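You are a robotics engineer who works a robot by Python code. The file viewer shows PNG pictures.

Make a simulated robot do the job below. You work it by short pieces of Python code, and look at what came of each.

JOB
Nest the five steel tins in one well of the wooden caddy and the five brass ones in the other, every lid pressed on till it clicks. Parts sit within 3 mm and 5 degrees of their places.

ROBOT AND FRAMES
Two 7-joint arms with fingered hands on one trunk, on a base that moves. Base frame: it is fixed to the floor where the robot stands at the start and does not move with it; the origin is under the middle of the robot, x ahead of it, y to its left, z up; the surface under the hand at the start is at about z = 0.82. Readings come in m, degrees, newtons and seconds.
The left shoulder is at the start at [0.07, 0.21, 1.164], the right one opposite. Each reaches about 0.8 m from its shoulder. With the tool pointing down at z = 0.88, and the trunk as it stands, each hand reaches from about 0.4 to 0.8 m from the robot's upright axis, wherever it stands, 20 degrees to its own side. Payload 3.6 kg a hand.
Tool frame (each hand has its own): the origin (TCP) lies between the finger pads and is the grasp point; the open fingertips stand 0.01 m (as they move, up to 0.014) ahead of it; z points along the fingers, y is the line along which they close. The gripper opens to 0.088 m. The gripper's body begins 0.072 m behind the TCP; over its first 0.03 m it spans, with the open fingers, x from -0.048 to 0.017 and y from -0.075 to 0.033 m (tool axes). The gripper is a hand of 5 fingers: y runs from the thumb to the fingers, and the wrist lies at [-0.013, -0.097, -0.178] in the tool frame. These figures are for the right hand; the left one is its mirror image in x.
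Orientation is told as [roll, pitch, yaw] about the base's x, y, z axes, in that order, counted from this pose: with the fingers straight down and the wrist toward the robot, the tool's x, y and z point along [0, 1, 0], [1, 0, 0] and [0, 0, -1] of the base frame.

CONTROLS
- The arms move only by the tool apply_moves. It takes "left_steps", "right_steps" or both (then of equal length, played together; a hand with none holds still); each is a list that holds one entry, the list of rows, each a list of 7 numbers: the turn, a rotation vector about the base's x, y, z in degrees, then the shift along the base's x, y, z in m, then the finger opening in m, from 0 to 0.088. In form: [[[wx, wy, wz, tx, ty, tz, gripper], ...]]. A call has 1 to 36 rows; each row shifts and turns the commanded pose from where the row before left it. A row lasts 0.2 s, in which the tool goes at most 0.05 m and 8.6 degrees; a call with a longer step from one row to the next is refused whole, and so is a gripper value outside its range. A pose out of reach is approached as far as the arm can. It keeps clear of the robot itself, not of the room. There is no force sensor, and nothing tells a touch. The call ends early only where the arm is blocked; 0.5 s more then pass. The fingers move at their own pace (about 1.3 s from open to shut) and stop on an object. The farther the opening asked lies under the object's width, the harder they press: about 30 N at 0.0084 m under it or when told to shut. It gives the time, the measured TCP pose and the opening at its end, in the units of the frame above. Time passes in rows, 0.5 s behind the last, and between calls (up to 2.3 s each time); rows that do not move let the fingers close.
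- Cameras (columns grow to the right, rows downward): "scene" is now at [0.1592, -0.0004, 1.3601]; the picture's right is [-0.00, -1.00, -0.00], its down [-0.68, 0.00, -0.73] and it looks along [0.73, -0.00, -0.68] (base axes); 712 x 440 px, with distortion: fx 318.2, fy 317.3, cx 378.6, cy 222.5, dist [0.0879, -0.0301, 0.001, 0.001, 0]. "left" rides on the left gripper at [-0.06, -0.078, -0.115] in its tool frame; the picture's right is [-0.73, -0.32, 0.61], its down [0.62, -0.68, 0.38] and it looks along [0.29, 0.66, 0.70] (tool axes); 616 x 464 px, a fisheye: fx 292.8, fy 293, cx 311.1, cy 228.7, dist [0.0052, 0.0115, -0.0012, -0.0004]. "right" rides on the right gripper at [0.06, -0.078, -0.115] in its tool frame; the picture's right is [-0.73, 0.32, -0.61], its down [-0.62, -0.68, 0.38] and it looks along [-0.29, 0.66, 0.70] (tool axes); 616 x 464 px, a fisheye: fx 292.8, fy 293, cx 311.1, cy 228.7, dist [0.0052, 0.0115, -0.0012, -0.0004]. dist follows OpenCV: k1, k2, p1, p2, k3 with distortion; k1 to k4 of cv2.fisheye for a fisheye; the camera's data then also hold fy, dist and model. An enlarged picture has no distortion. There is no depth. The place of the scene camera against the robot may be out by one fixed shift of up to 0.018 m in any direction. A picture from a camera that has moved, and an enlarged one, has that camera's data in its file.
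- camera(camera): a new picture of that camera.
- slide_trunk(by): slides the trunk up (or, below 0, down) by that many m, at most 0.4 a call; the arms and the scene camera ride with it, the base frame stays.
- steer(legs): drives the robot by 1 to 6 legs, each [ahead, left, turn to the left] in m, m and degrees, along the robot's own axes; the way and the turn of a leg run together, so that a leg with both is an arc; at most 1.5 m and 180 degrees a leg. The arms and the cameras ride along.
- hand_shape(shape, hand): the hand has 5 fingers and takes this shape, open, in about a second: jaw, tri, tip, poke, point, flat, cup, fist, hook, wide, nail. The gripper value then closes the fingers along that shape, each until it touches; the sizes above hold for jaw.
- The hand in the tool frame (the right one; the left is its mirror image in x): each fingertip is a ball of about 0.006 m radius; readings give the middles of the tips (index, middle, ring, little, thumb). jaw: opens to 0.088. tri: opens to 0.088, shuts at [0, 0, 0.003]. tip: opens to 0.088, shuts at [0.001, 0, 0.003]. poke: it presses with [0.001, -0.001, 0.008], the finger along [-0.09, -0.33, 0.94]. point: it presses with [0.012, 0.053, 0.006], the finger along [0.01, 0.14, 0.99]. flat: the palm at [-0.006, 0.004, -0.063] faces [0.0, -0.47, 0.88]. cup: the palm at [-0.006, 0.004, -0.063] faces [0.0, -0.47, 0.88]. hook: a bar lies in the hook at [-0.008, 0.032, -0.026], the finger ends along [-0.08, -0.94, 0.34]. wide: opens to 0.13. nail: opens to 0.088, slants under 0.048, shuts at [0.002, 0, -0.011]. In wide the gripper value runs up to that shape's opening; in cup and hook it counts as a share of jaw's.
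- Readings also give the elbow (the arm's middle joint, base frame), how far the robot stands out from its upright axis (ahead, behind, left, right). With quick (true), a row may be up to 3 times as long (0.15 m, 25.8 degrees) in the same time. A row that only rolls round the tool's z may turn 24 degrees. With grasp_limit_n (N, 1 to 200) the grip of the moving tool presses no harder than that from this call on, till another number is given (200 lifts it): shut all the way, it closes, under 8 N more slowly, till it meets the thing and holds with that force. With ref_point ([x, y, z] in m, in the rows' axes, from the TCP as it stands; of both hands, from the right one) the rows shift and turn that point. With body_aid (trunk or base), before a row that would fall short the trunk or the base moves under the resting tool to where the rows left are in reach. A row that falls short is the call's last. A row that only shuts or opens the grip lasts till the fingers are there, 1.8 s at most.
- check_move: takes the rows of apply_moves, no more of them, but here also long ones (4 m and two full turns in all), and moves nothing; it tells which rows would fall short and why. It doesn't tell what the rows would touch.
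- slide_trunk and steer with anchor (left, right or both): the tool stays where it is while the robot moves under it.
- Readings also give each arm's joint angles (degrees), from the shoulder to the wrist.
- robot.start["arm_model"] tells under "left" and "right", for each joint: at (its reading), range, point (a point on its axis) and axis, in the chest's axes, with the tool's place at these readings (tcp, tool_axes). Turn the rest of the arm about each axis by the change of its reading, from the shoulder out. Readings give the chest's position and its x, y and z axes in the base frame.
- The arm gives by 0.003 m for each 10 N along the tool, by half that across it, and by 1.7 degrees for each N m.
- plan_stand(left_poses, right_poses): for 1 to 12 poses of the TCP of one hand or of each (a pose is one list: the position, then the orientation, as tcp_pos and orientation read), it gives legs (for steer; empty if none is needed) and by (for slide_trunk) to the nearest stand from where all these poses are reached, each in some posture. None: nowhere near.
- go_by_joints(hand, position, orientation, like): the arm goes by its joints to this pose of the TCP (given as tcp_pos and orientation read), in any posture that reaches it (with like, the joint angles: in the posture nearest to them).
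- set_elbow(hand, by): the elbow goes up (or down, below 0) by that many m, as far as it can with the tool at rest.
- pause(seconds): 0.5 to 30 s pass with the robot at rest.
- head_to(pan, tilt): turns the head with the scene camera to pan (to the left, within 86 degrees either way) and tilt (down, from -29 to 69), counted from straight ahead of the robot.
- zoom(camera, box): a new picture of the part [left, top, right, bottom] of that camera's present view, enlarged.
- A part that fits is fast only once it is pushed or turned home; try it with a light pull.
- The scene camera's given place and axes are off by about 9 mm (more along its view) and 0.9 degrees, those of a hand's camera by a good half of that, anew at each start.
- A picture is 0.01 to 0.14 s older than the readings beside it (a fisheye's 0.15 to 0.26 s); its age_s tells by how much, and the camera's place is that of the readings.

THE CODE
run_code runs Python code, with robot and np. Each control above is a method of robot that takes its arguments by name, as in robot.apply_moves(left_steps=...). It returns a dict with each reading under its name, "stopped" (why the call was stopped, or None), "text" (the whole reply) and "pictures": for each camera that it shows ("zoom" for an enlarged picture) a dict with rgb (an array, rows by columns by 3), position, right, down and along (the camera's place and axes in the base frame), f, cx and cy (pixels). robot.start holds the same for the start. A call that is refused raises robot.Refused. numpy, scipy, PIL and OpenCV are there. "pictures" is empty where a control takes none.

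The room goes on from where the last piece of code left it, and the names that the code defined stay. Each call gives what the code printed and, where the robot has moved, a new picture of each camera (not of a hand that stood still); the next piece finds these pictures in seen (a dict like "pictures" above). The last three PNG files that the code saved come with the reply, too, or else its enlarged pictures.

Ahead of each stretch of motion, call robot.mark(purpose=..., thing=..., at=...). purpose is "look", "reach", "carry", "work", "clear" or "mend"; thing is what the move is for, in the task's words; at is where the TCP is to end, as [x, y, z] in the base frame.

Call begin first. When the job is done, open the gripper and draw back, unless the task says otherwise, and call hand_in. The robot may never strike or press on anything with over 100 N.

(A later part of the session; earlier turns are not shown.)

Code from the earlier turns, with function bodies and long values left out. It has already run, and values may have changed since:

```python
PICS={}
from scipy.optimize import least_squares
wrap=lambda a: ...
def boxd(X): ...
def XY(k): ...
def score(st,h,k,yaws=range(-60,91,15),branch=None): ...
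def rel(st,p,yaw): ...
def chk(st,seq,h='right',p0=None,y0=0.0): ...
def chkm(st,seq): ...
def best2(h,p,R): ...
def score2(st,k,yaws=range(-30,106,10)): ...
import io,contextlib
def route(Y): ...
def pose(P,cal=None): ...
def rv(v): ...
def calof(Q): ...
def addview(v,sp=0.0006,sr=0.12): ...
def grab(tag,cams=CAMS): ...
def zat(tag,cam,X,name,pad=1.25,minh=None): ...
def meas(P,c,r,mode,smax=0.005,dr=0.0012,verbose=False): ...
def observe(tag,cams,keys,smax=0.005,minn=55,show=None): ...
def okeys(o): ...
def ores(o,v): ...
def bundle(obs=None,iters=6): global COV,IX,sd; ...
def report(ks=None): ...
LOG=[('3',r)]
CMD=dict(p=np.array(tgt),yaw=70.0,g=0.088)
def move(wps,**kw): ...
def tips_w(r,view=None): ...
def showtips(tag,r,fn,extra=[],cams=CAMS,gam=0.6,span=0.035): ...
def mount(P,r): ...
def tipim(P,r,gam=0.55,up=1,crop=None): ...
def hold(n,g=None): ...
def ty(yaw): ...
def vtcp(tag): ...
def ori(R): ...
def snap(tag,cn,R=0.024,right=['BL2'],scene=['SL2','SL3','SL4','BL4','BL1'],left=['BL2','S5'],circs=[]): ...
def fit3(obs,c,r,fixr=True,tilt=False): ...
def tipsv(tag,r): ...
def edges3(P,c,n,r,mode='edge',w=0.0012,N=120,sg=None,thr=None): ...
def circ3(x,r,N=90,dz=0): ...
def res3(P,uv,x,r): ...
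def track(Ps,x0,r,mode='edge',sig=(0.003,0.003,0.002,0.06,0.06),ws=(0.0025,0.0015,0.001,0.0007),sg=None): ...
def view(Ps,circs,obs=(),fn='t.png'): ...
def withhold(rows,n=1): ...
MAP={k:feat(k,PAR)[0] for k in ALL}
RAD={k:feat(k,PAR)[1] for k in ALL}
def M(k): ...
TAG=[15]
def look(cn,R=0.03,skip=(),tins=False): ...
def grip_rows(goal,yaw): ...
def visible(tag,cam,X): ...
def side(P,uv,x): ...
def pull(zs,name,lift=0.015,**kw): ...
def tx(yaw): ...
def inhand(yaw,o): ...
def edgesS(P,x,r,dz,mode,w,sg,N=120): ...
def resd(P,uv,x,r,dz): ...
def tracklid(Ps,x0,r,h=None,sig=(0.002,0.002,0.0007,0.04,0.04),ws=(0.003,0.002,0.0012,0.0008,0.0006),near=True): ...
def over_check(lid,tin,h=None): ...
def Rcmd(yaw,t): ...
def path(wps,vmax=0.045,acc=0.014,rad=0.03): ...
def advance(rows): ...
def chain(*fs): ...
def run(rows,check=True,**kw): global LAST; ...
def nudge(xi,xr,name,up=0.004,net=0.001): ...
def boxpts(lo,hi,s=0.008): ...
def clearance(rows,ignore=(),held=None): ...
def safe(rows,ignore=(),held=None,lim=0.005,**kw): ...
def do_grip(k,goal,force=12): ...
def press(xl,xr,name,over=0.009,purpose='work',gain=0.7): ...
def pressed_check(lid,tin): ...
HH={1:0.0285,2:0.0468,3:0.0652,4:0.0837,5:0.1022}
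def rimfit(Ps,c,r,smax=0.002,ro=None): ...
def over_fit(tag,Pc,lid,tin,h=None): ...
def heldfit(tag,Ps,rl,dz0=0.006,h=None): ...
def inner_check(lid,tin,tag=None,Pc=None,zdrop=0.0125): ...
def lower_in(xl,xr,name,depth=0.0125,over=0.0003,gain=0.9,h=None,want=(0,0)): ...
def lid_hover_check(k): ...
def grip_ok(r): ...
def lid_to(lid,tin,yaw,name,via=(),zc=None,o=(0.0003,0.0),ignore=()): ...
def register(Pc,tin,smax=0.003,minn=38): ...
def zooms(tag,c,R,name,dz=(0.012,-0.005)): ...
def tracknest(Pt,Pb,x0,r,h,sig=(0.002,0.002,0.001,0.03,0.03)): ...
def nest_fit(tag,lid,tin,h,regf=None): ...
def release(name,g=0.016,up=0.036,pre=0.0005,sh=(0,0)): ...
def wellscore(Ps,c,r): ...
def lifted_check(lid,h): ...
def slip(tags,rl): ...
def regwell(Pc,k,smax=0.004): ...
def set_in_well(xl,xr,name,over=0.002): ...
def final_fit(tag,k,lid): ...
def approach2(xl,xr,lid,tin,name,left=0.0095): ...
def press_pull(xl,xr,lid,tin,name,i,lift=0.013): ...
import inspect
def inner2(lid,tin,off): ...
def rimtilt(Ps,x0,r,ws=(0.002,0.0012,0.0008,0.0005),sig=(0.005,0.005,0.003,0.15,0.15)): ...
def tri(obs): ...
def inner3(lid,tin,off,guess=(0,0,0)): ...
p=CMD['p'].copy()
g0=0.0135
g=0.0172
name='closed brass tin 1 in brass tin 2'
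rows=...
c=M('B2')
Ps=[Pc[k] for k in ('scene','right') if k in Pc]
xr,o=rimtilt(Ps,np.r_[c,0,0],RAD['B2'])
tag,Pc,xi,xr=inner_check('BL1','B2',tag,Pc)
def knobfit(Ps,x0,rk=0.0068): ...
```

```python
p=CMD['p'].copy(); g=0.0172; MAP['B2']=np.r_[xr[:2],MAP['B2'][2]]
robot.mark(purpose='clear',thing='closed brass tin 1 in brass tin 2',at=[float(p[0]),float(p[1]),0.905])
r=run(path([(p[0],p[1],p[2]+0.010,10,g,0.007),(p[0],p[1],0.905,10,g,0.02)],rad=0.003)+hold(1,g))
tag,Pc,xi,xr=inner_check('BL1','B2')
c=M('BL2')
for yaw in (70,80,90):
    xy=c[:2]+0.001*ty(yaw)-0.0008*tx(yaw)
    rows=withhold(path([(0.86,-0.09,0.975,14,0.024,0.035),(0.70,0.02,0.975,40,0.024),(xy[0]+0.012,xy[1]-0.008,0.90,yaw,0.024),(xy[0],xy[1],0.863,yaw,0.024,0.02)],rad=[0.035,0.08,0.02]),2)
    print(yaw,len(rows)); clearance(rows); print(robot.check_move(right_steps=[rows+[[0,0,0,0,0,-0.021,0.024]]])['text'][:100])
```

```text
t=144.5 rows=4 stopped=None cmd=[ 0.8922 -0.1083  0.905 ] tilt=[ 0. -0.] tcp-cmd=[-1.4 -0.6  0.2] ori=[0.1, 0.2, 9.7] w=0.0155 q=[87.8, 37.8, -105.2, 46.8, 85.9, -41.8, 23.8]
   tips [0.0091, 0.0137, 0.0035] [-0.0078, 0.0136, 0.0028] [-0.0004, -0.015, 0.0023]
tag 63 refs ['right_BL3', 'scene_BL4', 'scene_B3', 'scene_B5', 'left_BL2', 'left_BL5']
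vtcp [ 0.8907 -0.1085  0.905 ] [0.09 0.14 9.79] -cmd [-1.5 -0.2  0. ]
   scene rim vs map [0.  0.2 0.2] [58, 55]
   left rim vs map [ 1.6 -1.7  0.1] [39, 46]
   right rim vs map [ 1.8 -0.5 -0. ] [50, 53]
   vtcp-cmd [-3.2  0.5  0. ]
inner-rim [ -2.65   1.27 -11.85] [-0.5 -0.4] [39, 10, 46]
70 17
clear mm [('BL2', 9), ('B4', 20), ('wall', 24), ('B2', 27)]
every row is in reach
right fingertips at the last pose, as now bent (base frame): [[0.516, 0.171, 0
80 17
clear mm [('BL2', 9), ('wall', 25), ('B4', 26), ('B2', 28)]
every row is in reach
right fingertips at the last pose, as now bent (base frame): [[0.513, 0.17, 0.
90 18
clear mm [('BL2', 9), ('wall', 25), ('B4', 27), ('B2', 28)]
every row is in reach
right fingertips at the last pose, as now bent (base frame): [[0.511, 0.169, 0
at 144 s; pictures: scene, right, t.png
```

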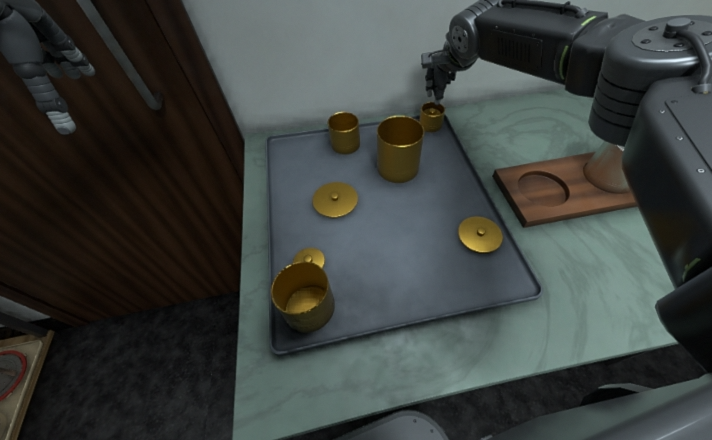

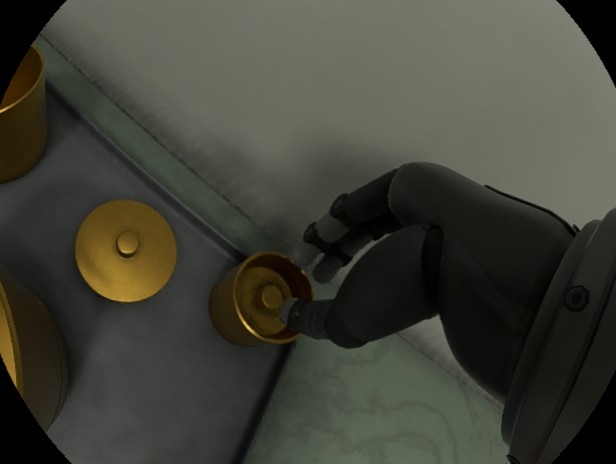

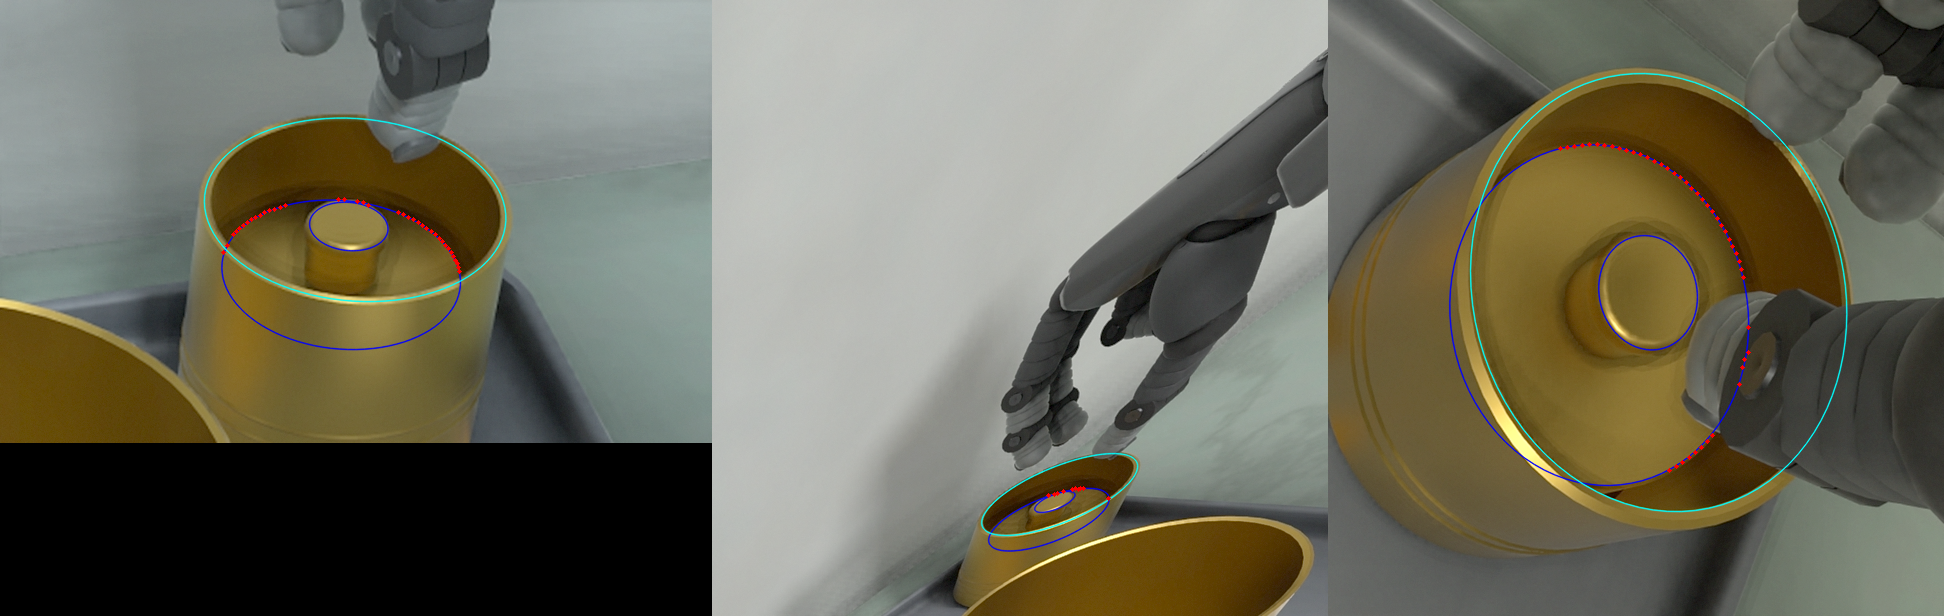

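```python
def percam(lid,tin,smax=0.001):
    c=M(tin); tag,Pc=look(c+[0,0,-0.008],R=RAD[tin]+0.005); cs=[];obs=[]; ims=[]
    for cam in ('scene','right'):
        P=Pc[cam]
        with contextlib.redirect_stdout(io.StringIO()): xr,o=rimfit([P],c,RAD[tin],smax)
        xi,oi=tracklid([P],np.r_[xr[:2],xr[2]-0.0125,0,0],RAD[lid],sig=(0.003,0.003,0.0001,0.001,0.001),near=False)
        print(cam,'rim-map',((xr[:3]-c)*1000).round(2),[len(a[1]) for a in o],'inner-rim',((xi-xr)[:3]*1000).round(2),[len(a[1]) for a in oi])
        view([P],[(circ3(xi,RAD[lid]),(0,0,255)),(circ3(xi,0.007,dz=0.01),(0,0,255)),(circ3(xr,RAD[tin]+0.0007),(0,255,255))],oi+o,f'p_{cam}.png')
percam('BL1','B2')
```

```text
tag 64 refs ['right_BL3', 'scene_BL4', 'scene_B3', 'scene_B5', 'left_BL2', 'left_BL5']
vtcp [ 0.8907 -0.1085  0.9051] [0.09 0.14 9.8 ] -cmd [-1.5 -0.2  0.1]
scene rim-map [0.03 0.24 0.16] [60, 59] inner-rim [ -1.42   1.21 -12.5 ] [42]
right rim-map [-0.01 -0.32 -0.12] [43, 47] inner-rim [ -0.24   0.82 -12.49] [44]
at 144 s; pictures: p_scene.png, p_right.png
```

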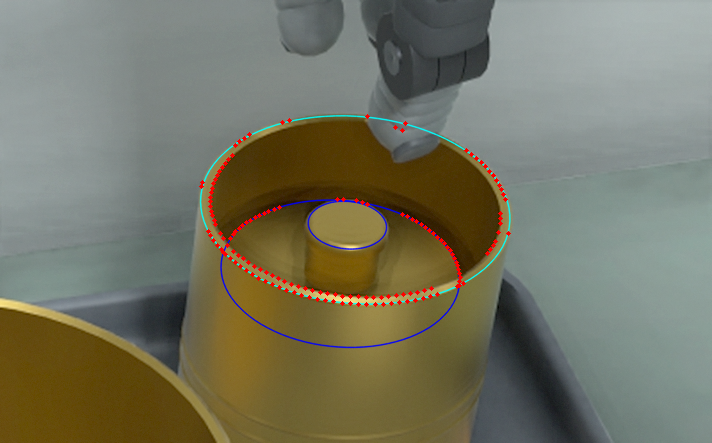

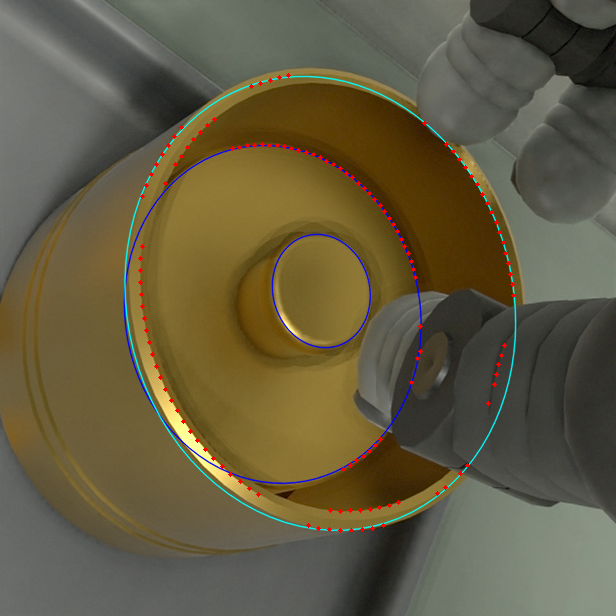

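```python
c=M('BL2'); yaw=72
xy=c[:2]+0.001*ty(yaw)-0.0008*tx(yaw)
rows=withhold(path([(0.86,-0.09,0.975,14,0.024,0.035),(0.70,0.02,0.975,40,0.024),(xy[0]+0.012,xy[1]-0.008,0.90,yaw,0.024),(xy[0],xy[1],0.863,yaw,0.024,0.02)],rad=[0.035,0.08,0.02]),2)
robot.mark(purpose='reach',thing='brass lid 2',at=[float(xy[0]),float(xy[1]),0.843])
safe(rows)
goal=lid_hover_check('BL2')
```

```text
clear mm [('BL2', 9), ('B4', 21), ('wall', 24), ('B2', 27)]
t=148.6 rows=17 stopped=None cmd=[0.5194 0.1549 0.863 ] tilt=[ 0. -0.] tcp-cmd=[-2.3  1.1  0.6] ori=[-0.2, 0.1, 71.9] w=0.0216 q=[88.3, 33.1, -111.4, 116.3, 50.0, -41.8, 47.8]
   tips [0.0077, 0.0182, 0.004] [-0.0074, 0.0181, 0.003] [-0.0003, -0.0186, 0.0035]
tag 65 refs ['scene_BL4', 'scene_B3', 'left_BL5']
vtcp [0.5196 0.1557 0.8638] [-0.11  0.14 71.84] -cmd [0.1 0.9 0.8]
lid [0.518  0.1545 0.8368] [10, 51, 6] vs map [-0.4  0.3 -0.2] in tool [ 1.1 -1.6 27. ]
goal [0.5186 0.1547 0.8426]
at 149 s; pictures: scene, right, t.png
```

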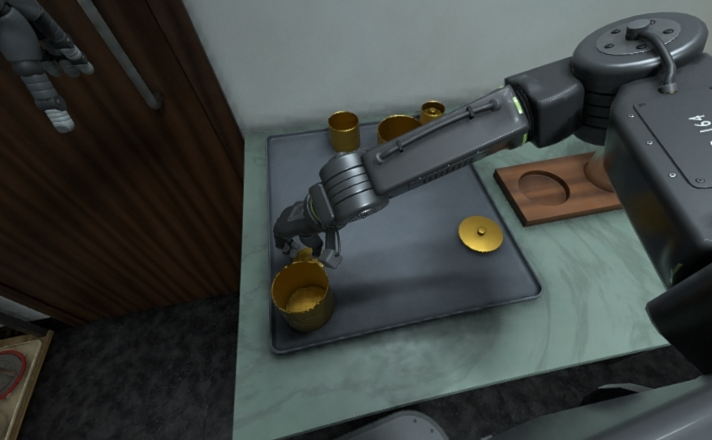

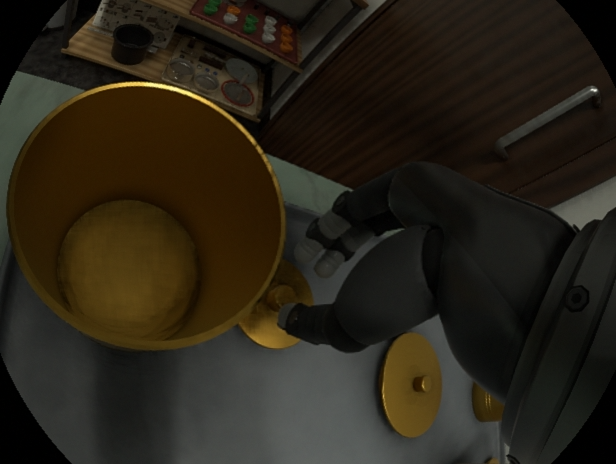

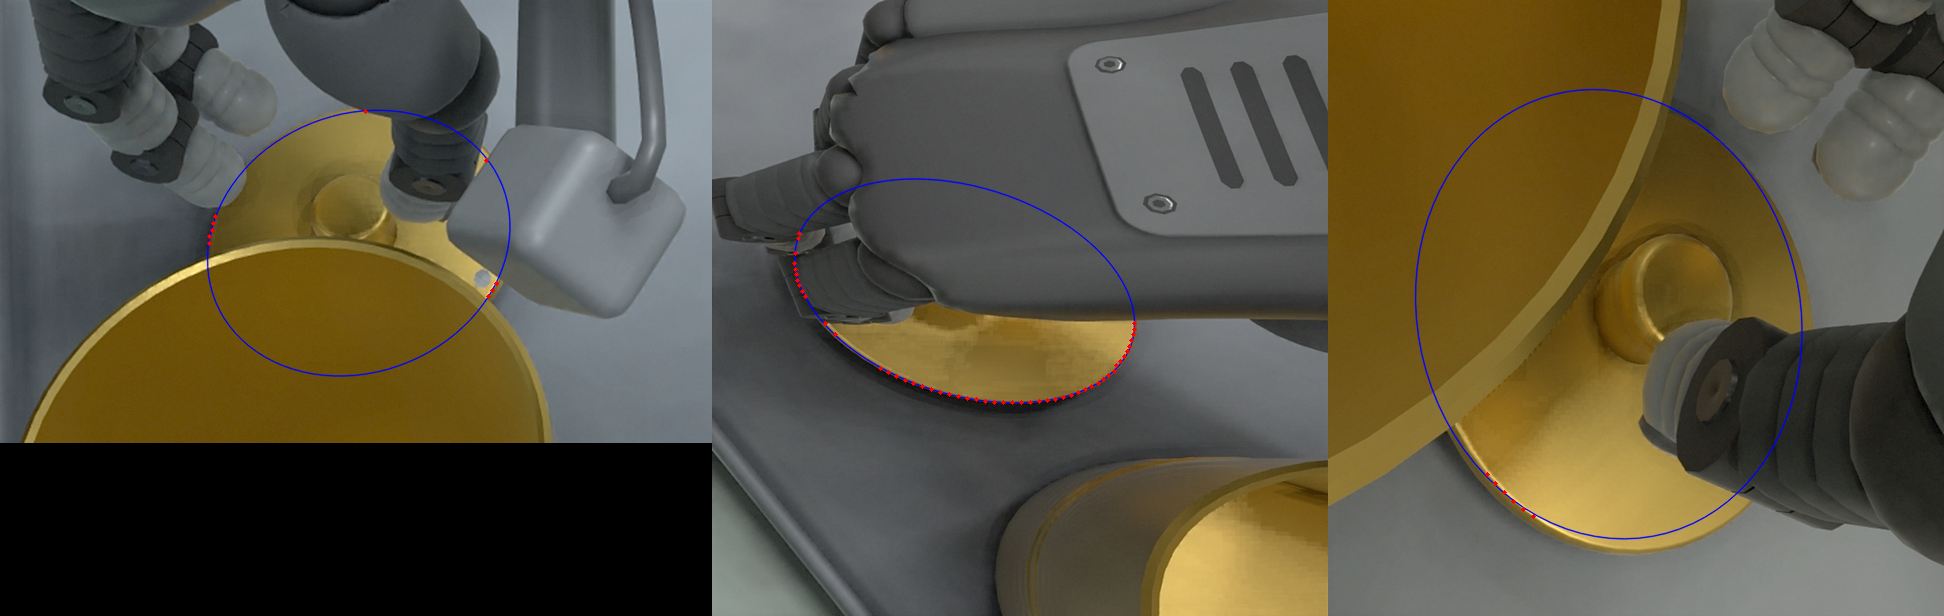

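```python
def handfit(k,tag=None):
    tag=tag or str(TAG[0]); P=PICS[f'{tag}_right_c']; c=M(k); best=None
    for dx in (-0.002,0,0.002):
        for dy in (-0.002,0,0.002):
            x,o=track([P],np.r_[c+[dx,dy,0],0,0],RAD[k],'edge',sig=(0.003,0.003,0.0003,1e-4,1e-4),ws=(0.0012,0.0008,0.0006))
            n=len(o[0][1])
            if best is None or n>best[0]: best=(n,x,o)
    n,x,o=best; pt,Rt=vtcp(tag); print('hand-cam lid',x[:3],n,'vs map',((x[:3]-c)*1000).round(1),'in tool',(Rt.T@(x[:3]-pt)*1000).round(1))
    view([P],[(circ3(x,RAD[k]),(0,0,255)),(circ3(x,0.007,dz=0.01),(0,0,255))],o); return x,pt
x,pt=handfit('BL2')
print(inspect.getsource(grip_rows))
clearance(grip_rows(goal,72),ignore=('BL2',))
```

```text
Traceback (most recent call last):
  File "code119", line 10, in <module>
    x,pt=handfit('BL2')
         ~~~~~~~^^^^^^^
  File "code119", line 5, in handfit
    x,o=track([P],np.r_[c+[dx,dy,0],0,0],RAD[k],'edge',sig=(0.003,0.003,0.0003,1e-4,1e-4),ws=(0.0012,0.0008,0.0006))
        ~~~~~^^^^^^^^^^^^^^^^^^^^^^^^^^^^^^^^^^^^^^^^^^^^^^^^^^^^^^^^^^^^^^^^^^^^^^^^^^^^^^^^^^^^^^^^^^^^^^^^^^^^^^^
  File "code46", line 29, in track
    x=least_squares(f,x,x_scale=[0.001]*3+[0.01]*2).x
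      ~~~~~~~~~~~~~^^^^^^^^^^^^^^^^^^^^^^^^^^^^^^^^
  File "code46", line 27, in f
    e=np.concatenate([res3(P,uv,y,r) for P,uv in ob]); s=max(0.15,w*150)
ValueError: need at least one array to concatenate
at 149 s; pictures: none, as the robot has not moved
```

```python
def handfit(k,tag=None):
    tag=tag or str(TAG[0]); P=PICS[f'{tag}_right_c']; c=M(k); best=None
    for dx in (-0.002,-0.001,0,0.001,0.002):
        for dy in (-0.002,-0.001,0,0.001,0.002):
            try: x,o=track([P],np.r_[c+[dx,dy,0],0,0],RAD[k],'edge',sig=(0.003,0.003,0.0005,1e-4,1e-4),ws=(0.0012,0.0008,0.0006))
            except ValueError: continue
            n=len(o[0][1])
            if best is None or n>best[0]: best=(n,x,o)
    n,x,o=best; pt,Rt=vtcp(tag); print('hand-cam lid',x[:3],n,'vs map',((x[:3]-c)*1000).round(1),'in tool',(Rt.T@(x[:3]-pt)*1000).round(1))
    view([P],[(circ3(x,RAD[k]),(0,0,255)),(circ3(x,0.007,dz=0.01),(0,0,255))],o); return x,pt
x,pt=handfit('BL2')
clearance(grip_rows(goal,72),ignore=('BL2',))
```

```text
hand-cam lid [0.5197 0.1536 0.837 ] 37 vs map [ 1.3 -0.6  0.1] in tool [-0.7 -1.9 26.8]
clear mm [('B4', 15), ('BL5', 72), ('B5', 180), ('BL4', 204)]
at 149 s; pictures: t.png
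```

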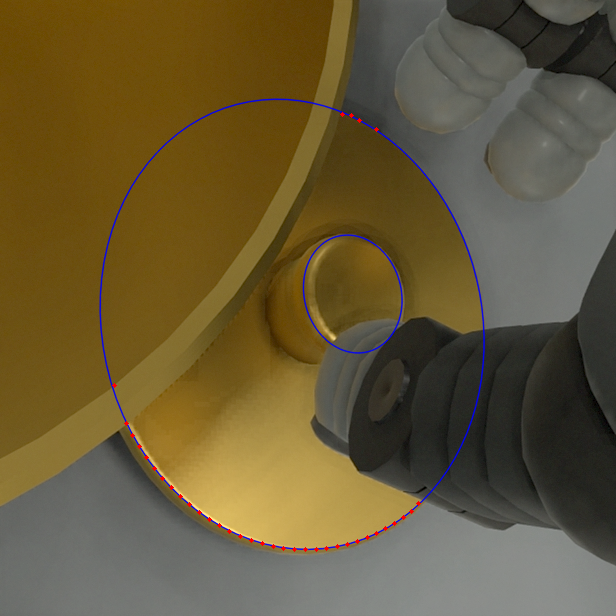

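```python
goal=np.array([0.5196,0.1539,0.8427])
xl=do_grip('BL2',goal,12); assert grip_ok(LAST)
```

```text
t=150.9 rows=6 stopped=None cmd=[0.5204 0.1537 0.8427] tilt=[ 0. -0.] tcp-cmd=[-1.3 -0.2 -0.2] ori=[-0.2, 0.1, 71.9] w=0.0048 q=[85.4, 33.1, -111.8, 114.7, 46.9, -40.8, 48.0]
   tips [0.0075, 0.0101, 0.0035] [-0.007, 0.0094, 0.0031] [-0.0005, -0.0096, 0.003]
tag 66 refs ['scene_BL4', 'scene_B3', 'scene_B5', 'left_BL5']
vtcp [0.5194 0.1541 0.8434] [-0.17  0.13 71.84] -cmd [-1.   0.5  0.7]
lid [0.5191 0.1558 0.8374] tilt [ 0.88 -1.61] [4, 3, 39, 13, 19, 10] in tool [0.82 1.54 6.01]
gap 19.3
at 151 s; pictures: scene, right, t.png
```

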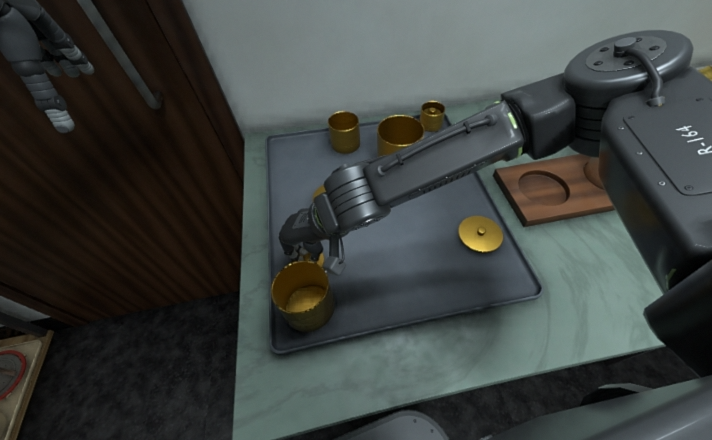

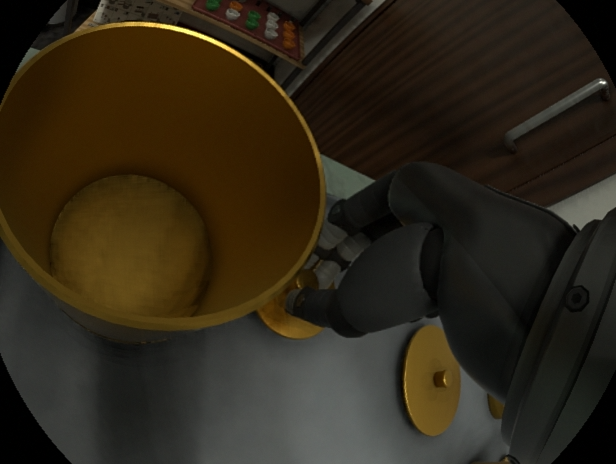

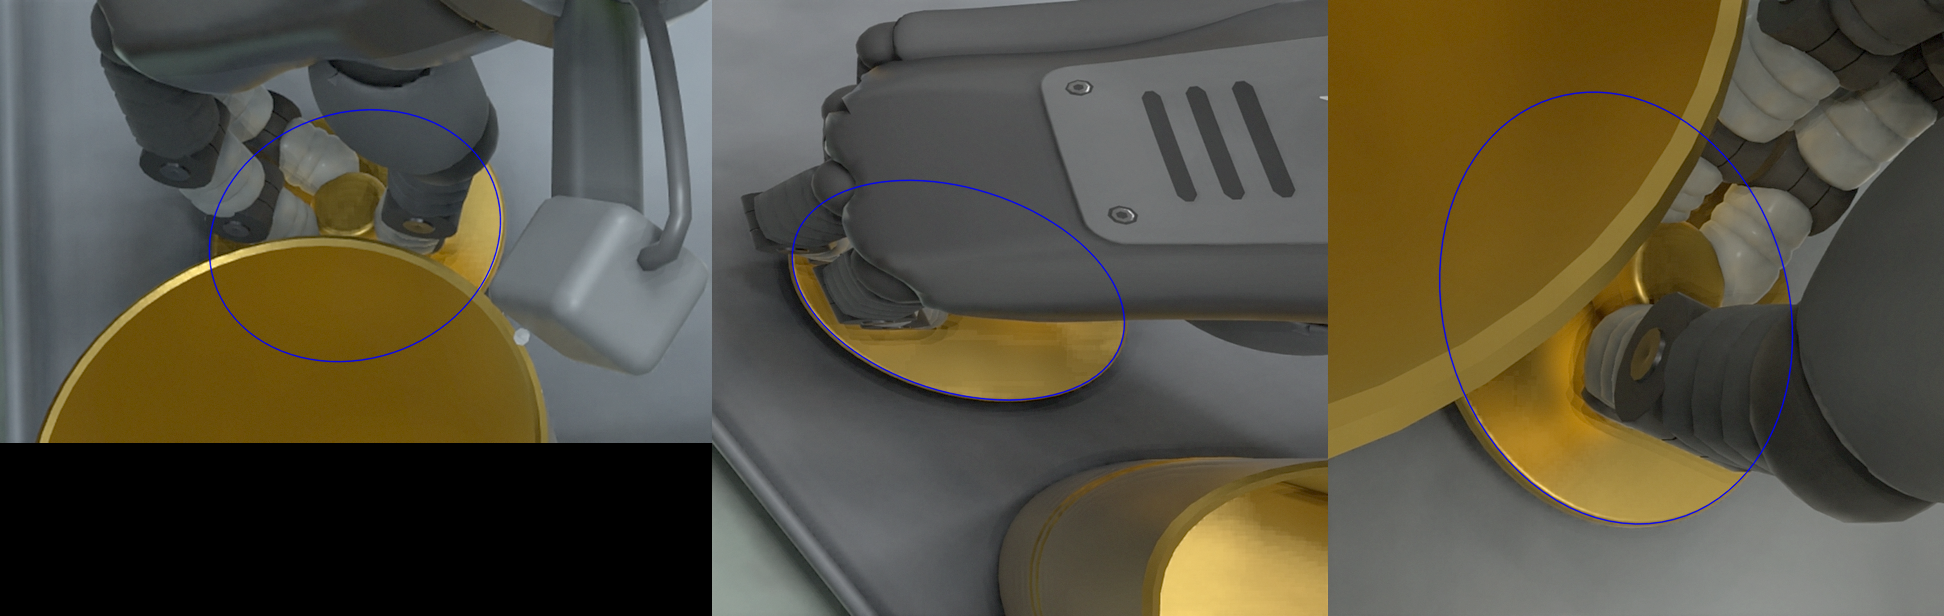

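```python
tag,Pc,xl,xr=lid_to('BL2','B2',10,'brass lid 2 onto brass tin 2',via=[(0.528,0.150,0.89,69,0.0,0.025),(0.66,0.05,0.975,45,0.0),(0.85,-0.08,0.975,15,0.0)],zc=0.915,o=(0.0003,0.001))
```

```text
clear mm [('B2', 11), ('B4', 17), ('wall', 24), ('B5', 34)]
t=155.8 rows=19 stopped=None cmd=[ 0.8912 -0.1088  0.8962] tilt=[ 0. -0.] tcp-cmd=[ 0.8  1.2 -0.5] ori=[0.1, 0.1, 10.1] w=0.005 q=[86.6, 37.4, -104.5, 46.1, 85.6, -41.1, 23.3]
   tips [0.0082, 0.0089, 0.0036] [-0.007, 0.0094, 0.0031] [0.0002, -0.0099, 0.0038]
tag 67 refs ['right_BL3', 'scene_BL4', 'scene_B3', 'scene_B5', 'left_BL5']
vtcp [ 0.8909 -0.1081  0.8966] [ 0.14  0.18 10.08] -cmd [-0.3  0.7  0.4]
   scene rim vs map [ 0.2 -0.1  0. ] [48, 54]
   right rim vs map [ 0.4 -0.3  0. ] [43, 21]
   vtcp-cmd [-0.5  0.9  0.3]
lid [ 0.8925 -0.1071  0.8897] tilt [-1.63  1.14] [18, 13, 22, 15] in tool [0.59 1.91 6.86]
lid-rim [ 0.13  1.42 14.48]
at 156 s; pictures: scene, right, t.png
```

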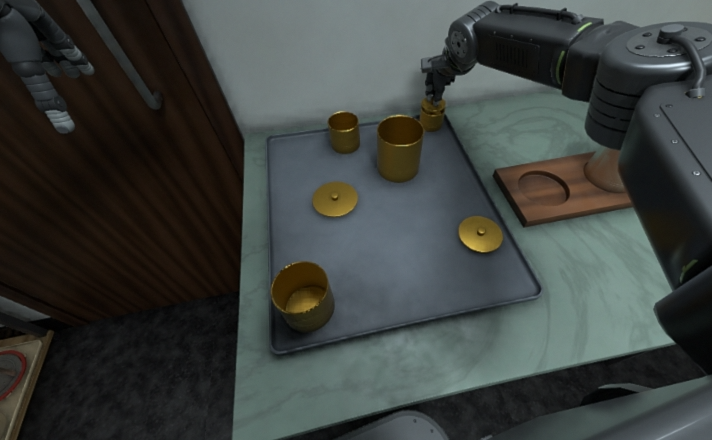

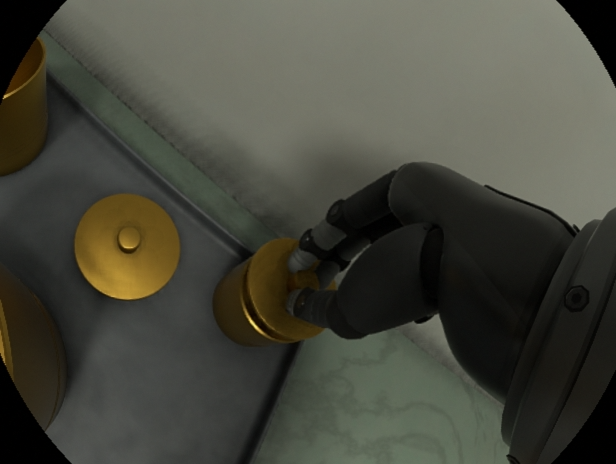

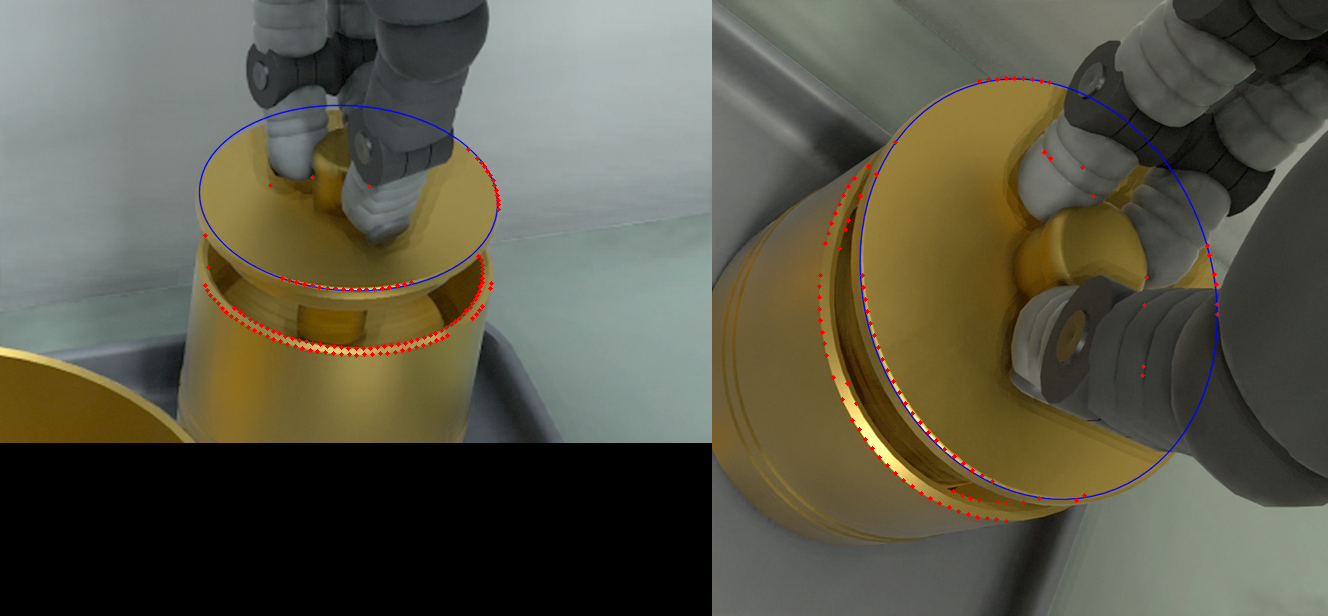

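```python
def multifit(tag,Ps,r,xr,sigt=0.02):
    pt,Rt=vtcp(tag); out=[]
    for ox in (-0.001,0.0,0.001):
        for oy in (0.0,0.001,0.002):
            for oz in (0.0058,0.0068):
                try: x,o=tracklid(Ps,np.r_[pt+Rt@[ox,oy,oz],0,0],r,sig=(0.002,0.002,0.001,sigt,sigt),ws=(0.0015,0.001,0.0007,0.0005))
                except ValueError: continue
                out.append((sum(len(a[1]) for a in o),x,o))
    out.sort(key=lambda a:-a[0])
    for n,x,o in out[:5]: print(n,'lid-rim',((x-xr)[:3]*1000).round(2),'tilt',np.degrees(x[3:]).round(1),'tool',(Rt.T@(x[:3]-pt)*1000).round(1),[len(a[1]) for a in o])
    n,x,o=out[0]; view(Ps,[(circ3(x,r),(0,0,255))],o); return x
Ps=[Pc['scene'],Pc['right']]
x2=multifit(tag,Ps,RAD['BL2'],xr)
view(Ps,[],[],'t2.png')
```

```text
70 lid-rim [ 0.13  1.41 14.39] tilt [-1.4  1. ] tool [0.6 1.9 7. ] [18, 16, 22, 14]
69 lid-rim [ 0.13  1.4  14.43] tilt [-1.5  1.1] tool [0.6 1.9 6.9] [18, 15, 22, 14]
66 lid-rim [ 0.14  1.19 13.97] tilt [-0.5  1.7] tool [0.4 1.9 7.4] [19, 22, 23, 2]
65 lid-rim [ 0.13  1.2  13.98] tilt [-0.5  1.7] tool [0.4 1.9 7.4] [19, 22, 22, 2]
65 lid-rim [ 0.14  1.2  13.97] tilt [-0.5  1.7] tool [0.4 1.9 7.4] [19, 22, 22, 2]
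at 156 s; pictures: t.png, t2.png
```

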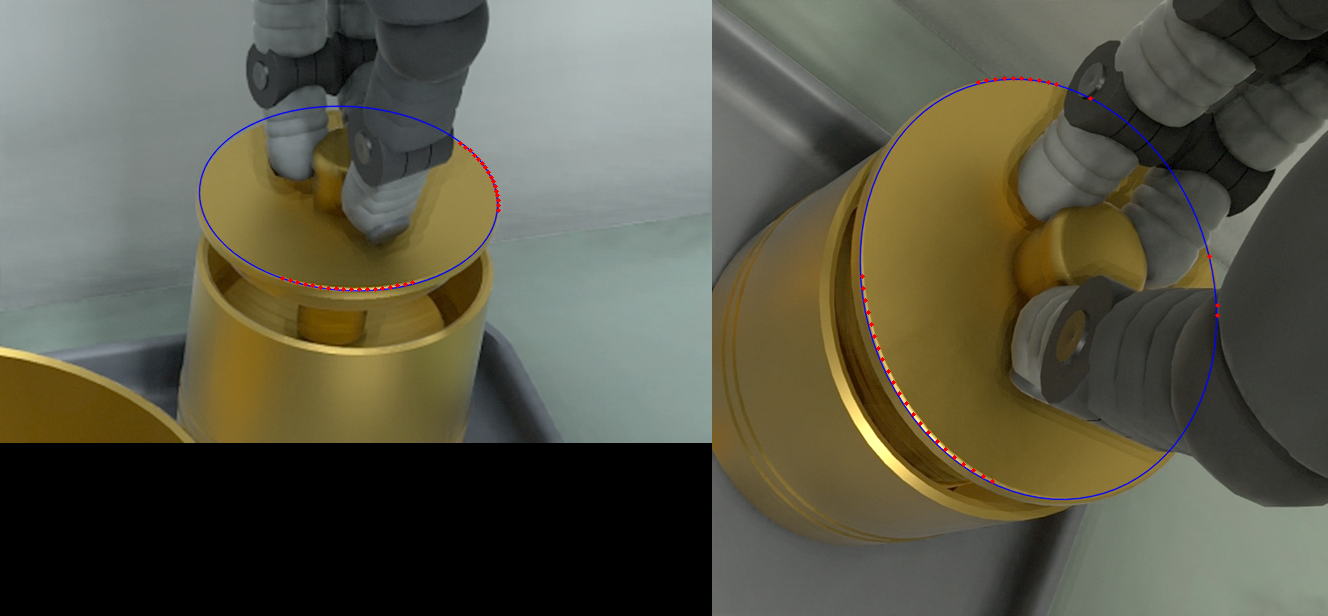

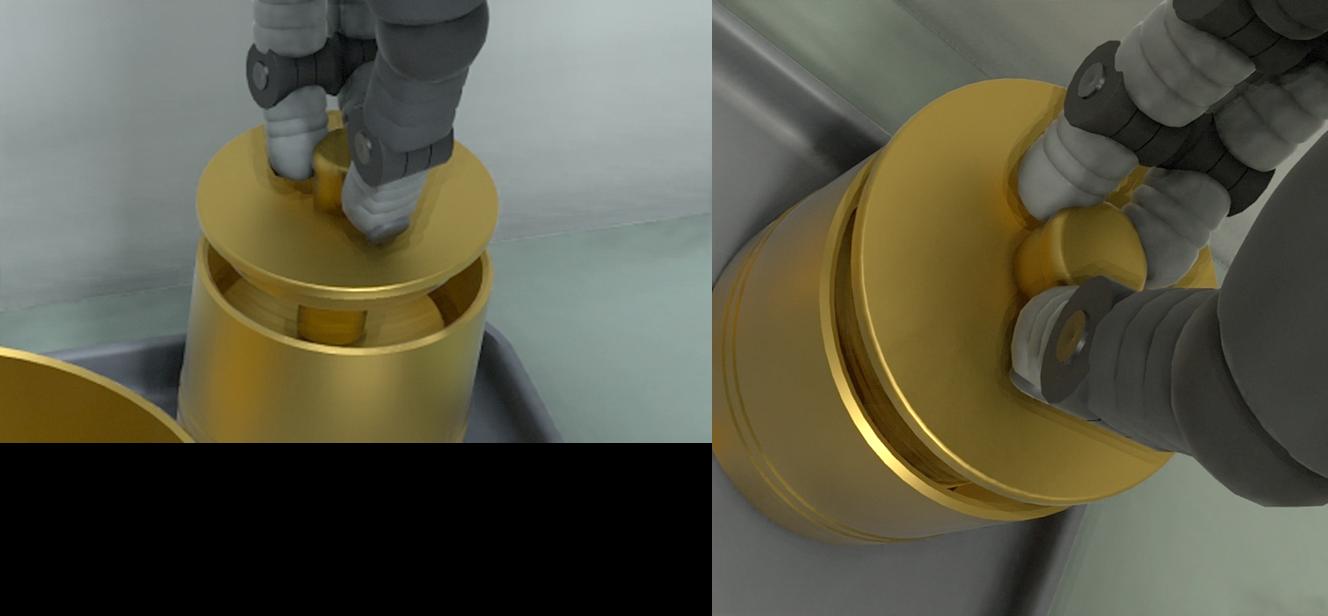

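```python
S=np.array([(197,200),(205,168),(225,143),(250,127),(263,121),(335,111),(455,139),(480,160),(495,185),(499,205)],float); Sn=np.array([(290,282),(350,289),(410,284)],float)
Rr=np.array([(288,79),(328,80),(238,90),(198,121),(501,250),(505,280)],float); Rn=np.array([(151,290),(169,370),(219,439),(278,482),(348,499),(398,493),(438,472)],float)
r=RAD['BL2']
f=lambda y: np.r_[resd(Ps[0],S,y,r,0),resd(Ps[0],Sn,y,r-0.0003,0),resd(Ps[1],Rr,y,r,0),resd(Ps[1],Rn,y,r-0.0003,0)]
s=least_squares(f,x2,x_scale=[0.001]*3+[0.01]*2,loss='soft_l1',f_scale=0.2); x3=s.x; print(((x3-xr)[:3]*1000).round(2),np.degrees(x3[3:]).round(2),s.fun.round(2))
x4,o=tracklid(Ps,x3,r,sig=(0.002,0.002,0.001,0.03,0.03),ws=(0.0006,0.0006,0.0005)); print(((x4-xr)[:3]*1000).round(2),np.degrees(x4[3:]).round(2),[len(a[1]) for a in o])
view(Ps,[(circ3(x3,r),(0,0,255))],o)
```

```text
[-0.33  1.54 14.52] [-1.3   2.02] [ 0.3   0.02  0.06 -0.05 -0.02 -1.3  -0.32 -0.09  0.1   0.34  0.17 -0.33  0.21  0.31  0.51  0.52  0.1   1.22  0.71 -0.39  0.18 -0.06  0.01  0.07  0.35  0.46]
[ 0.08  0.97 14.22] [-0.87  2.51] [19, 5, 21, 12]
at 156 s; pictures: t.png
```

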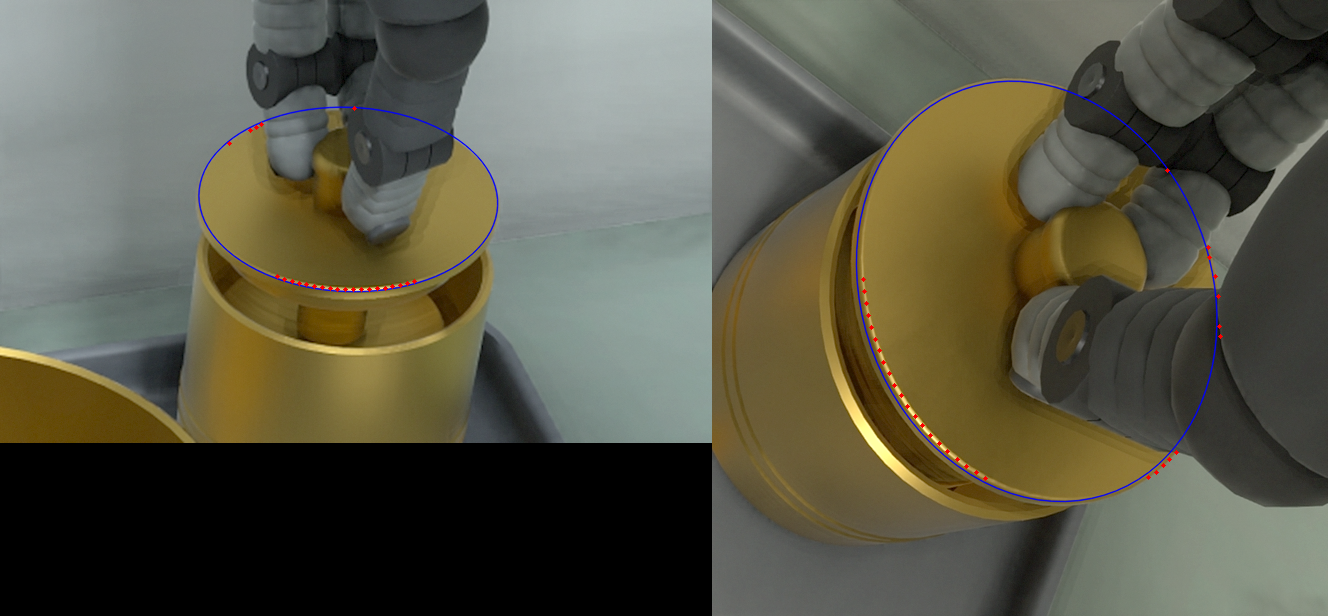

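```python
xl=np.r_[xr[:3]+[-0.0002,0.0011,0.0143],np.radians([-0.9,1.9])]
tag,xl=press_pull(xl,xr,'BL2','B2','brass lid 2 on brass tin 2',2)
```

```text
t=157.3 rows=6 stopped=None cmd=[ 0.8915 -0.1101  0.8749] tilt=[1.3 0.6] tcp-cmd=[-1.3  1.3  7.5] ori=[1.3, 0.0, 10.0] w=0.0043 q=[83.9, 36.5, -102.5, 42.8, 87.6, -39.5, 20.2]
   tips [0.0085, 0.0102, 0.0038] [-0.0077, 0.0086, 0.0026] [-0.0003, -0.009, 0.003]
seat z 0.883908892237643
tag 68 refs ['right_BL3', 'scene_BL4', 'scene_B3', 'scene_B5', 'left_BL5']
vtcp [ 0.8906 -0.1096  0.8839] [ 1.44  0.01 10.02] -cmd [-0.9  0.5  9. ]
lid [ 0.8927 -0.1084  0.8772] tilt [-1.06 -1.24] [11, 23, 6, 3, 22, 11] in tool [0.63 2.28 6.7 ]
lid-rim [ 0.54 -0.02  2.  ]
t=158.6 rows=4 stopped=None cmd=[ 0.8915 -0.1101  0.8969] tilt=[1.3 0.6] tcp-cmd=[ 0.   0.5 -0.3] ori=[1.1, 0.6, 10.0] w=0.0036 q=[87.0, 37.8, -105.6, 45.8, 88.6, -40.5, 21.8]
   tips [0.0071, 0.0097, 0.0047] [-0.0077, 0.0086, 0.0026] [-0.0003, -0.009, 0.003]
tag 69 refs ['right_BL3', 'scene_BL4', 'scene_B3', 'scene_B5', 'left_BL5']
vtcp [ 0.8901 -0.1108  0.8966] [ 1.27  0.53 10.14] -cmd [-1.4 -0.7 -0.3]
lid [ 0.8897 -0.1089  0.8903] tilt [0.6  0.26] [17, 26, 1, 7, 31, 12, 19] in tool [1.75 0.04 6.31]
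at 159 s; pictures: scene, t0.png, t1.png, t2.png
```

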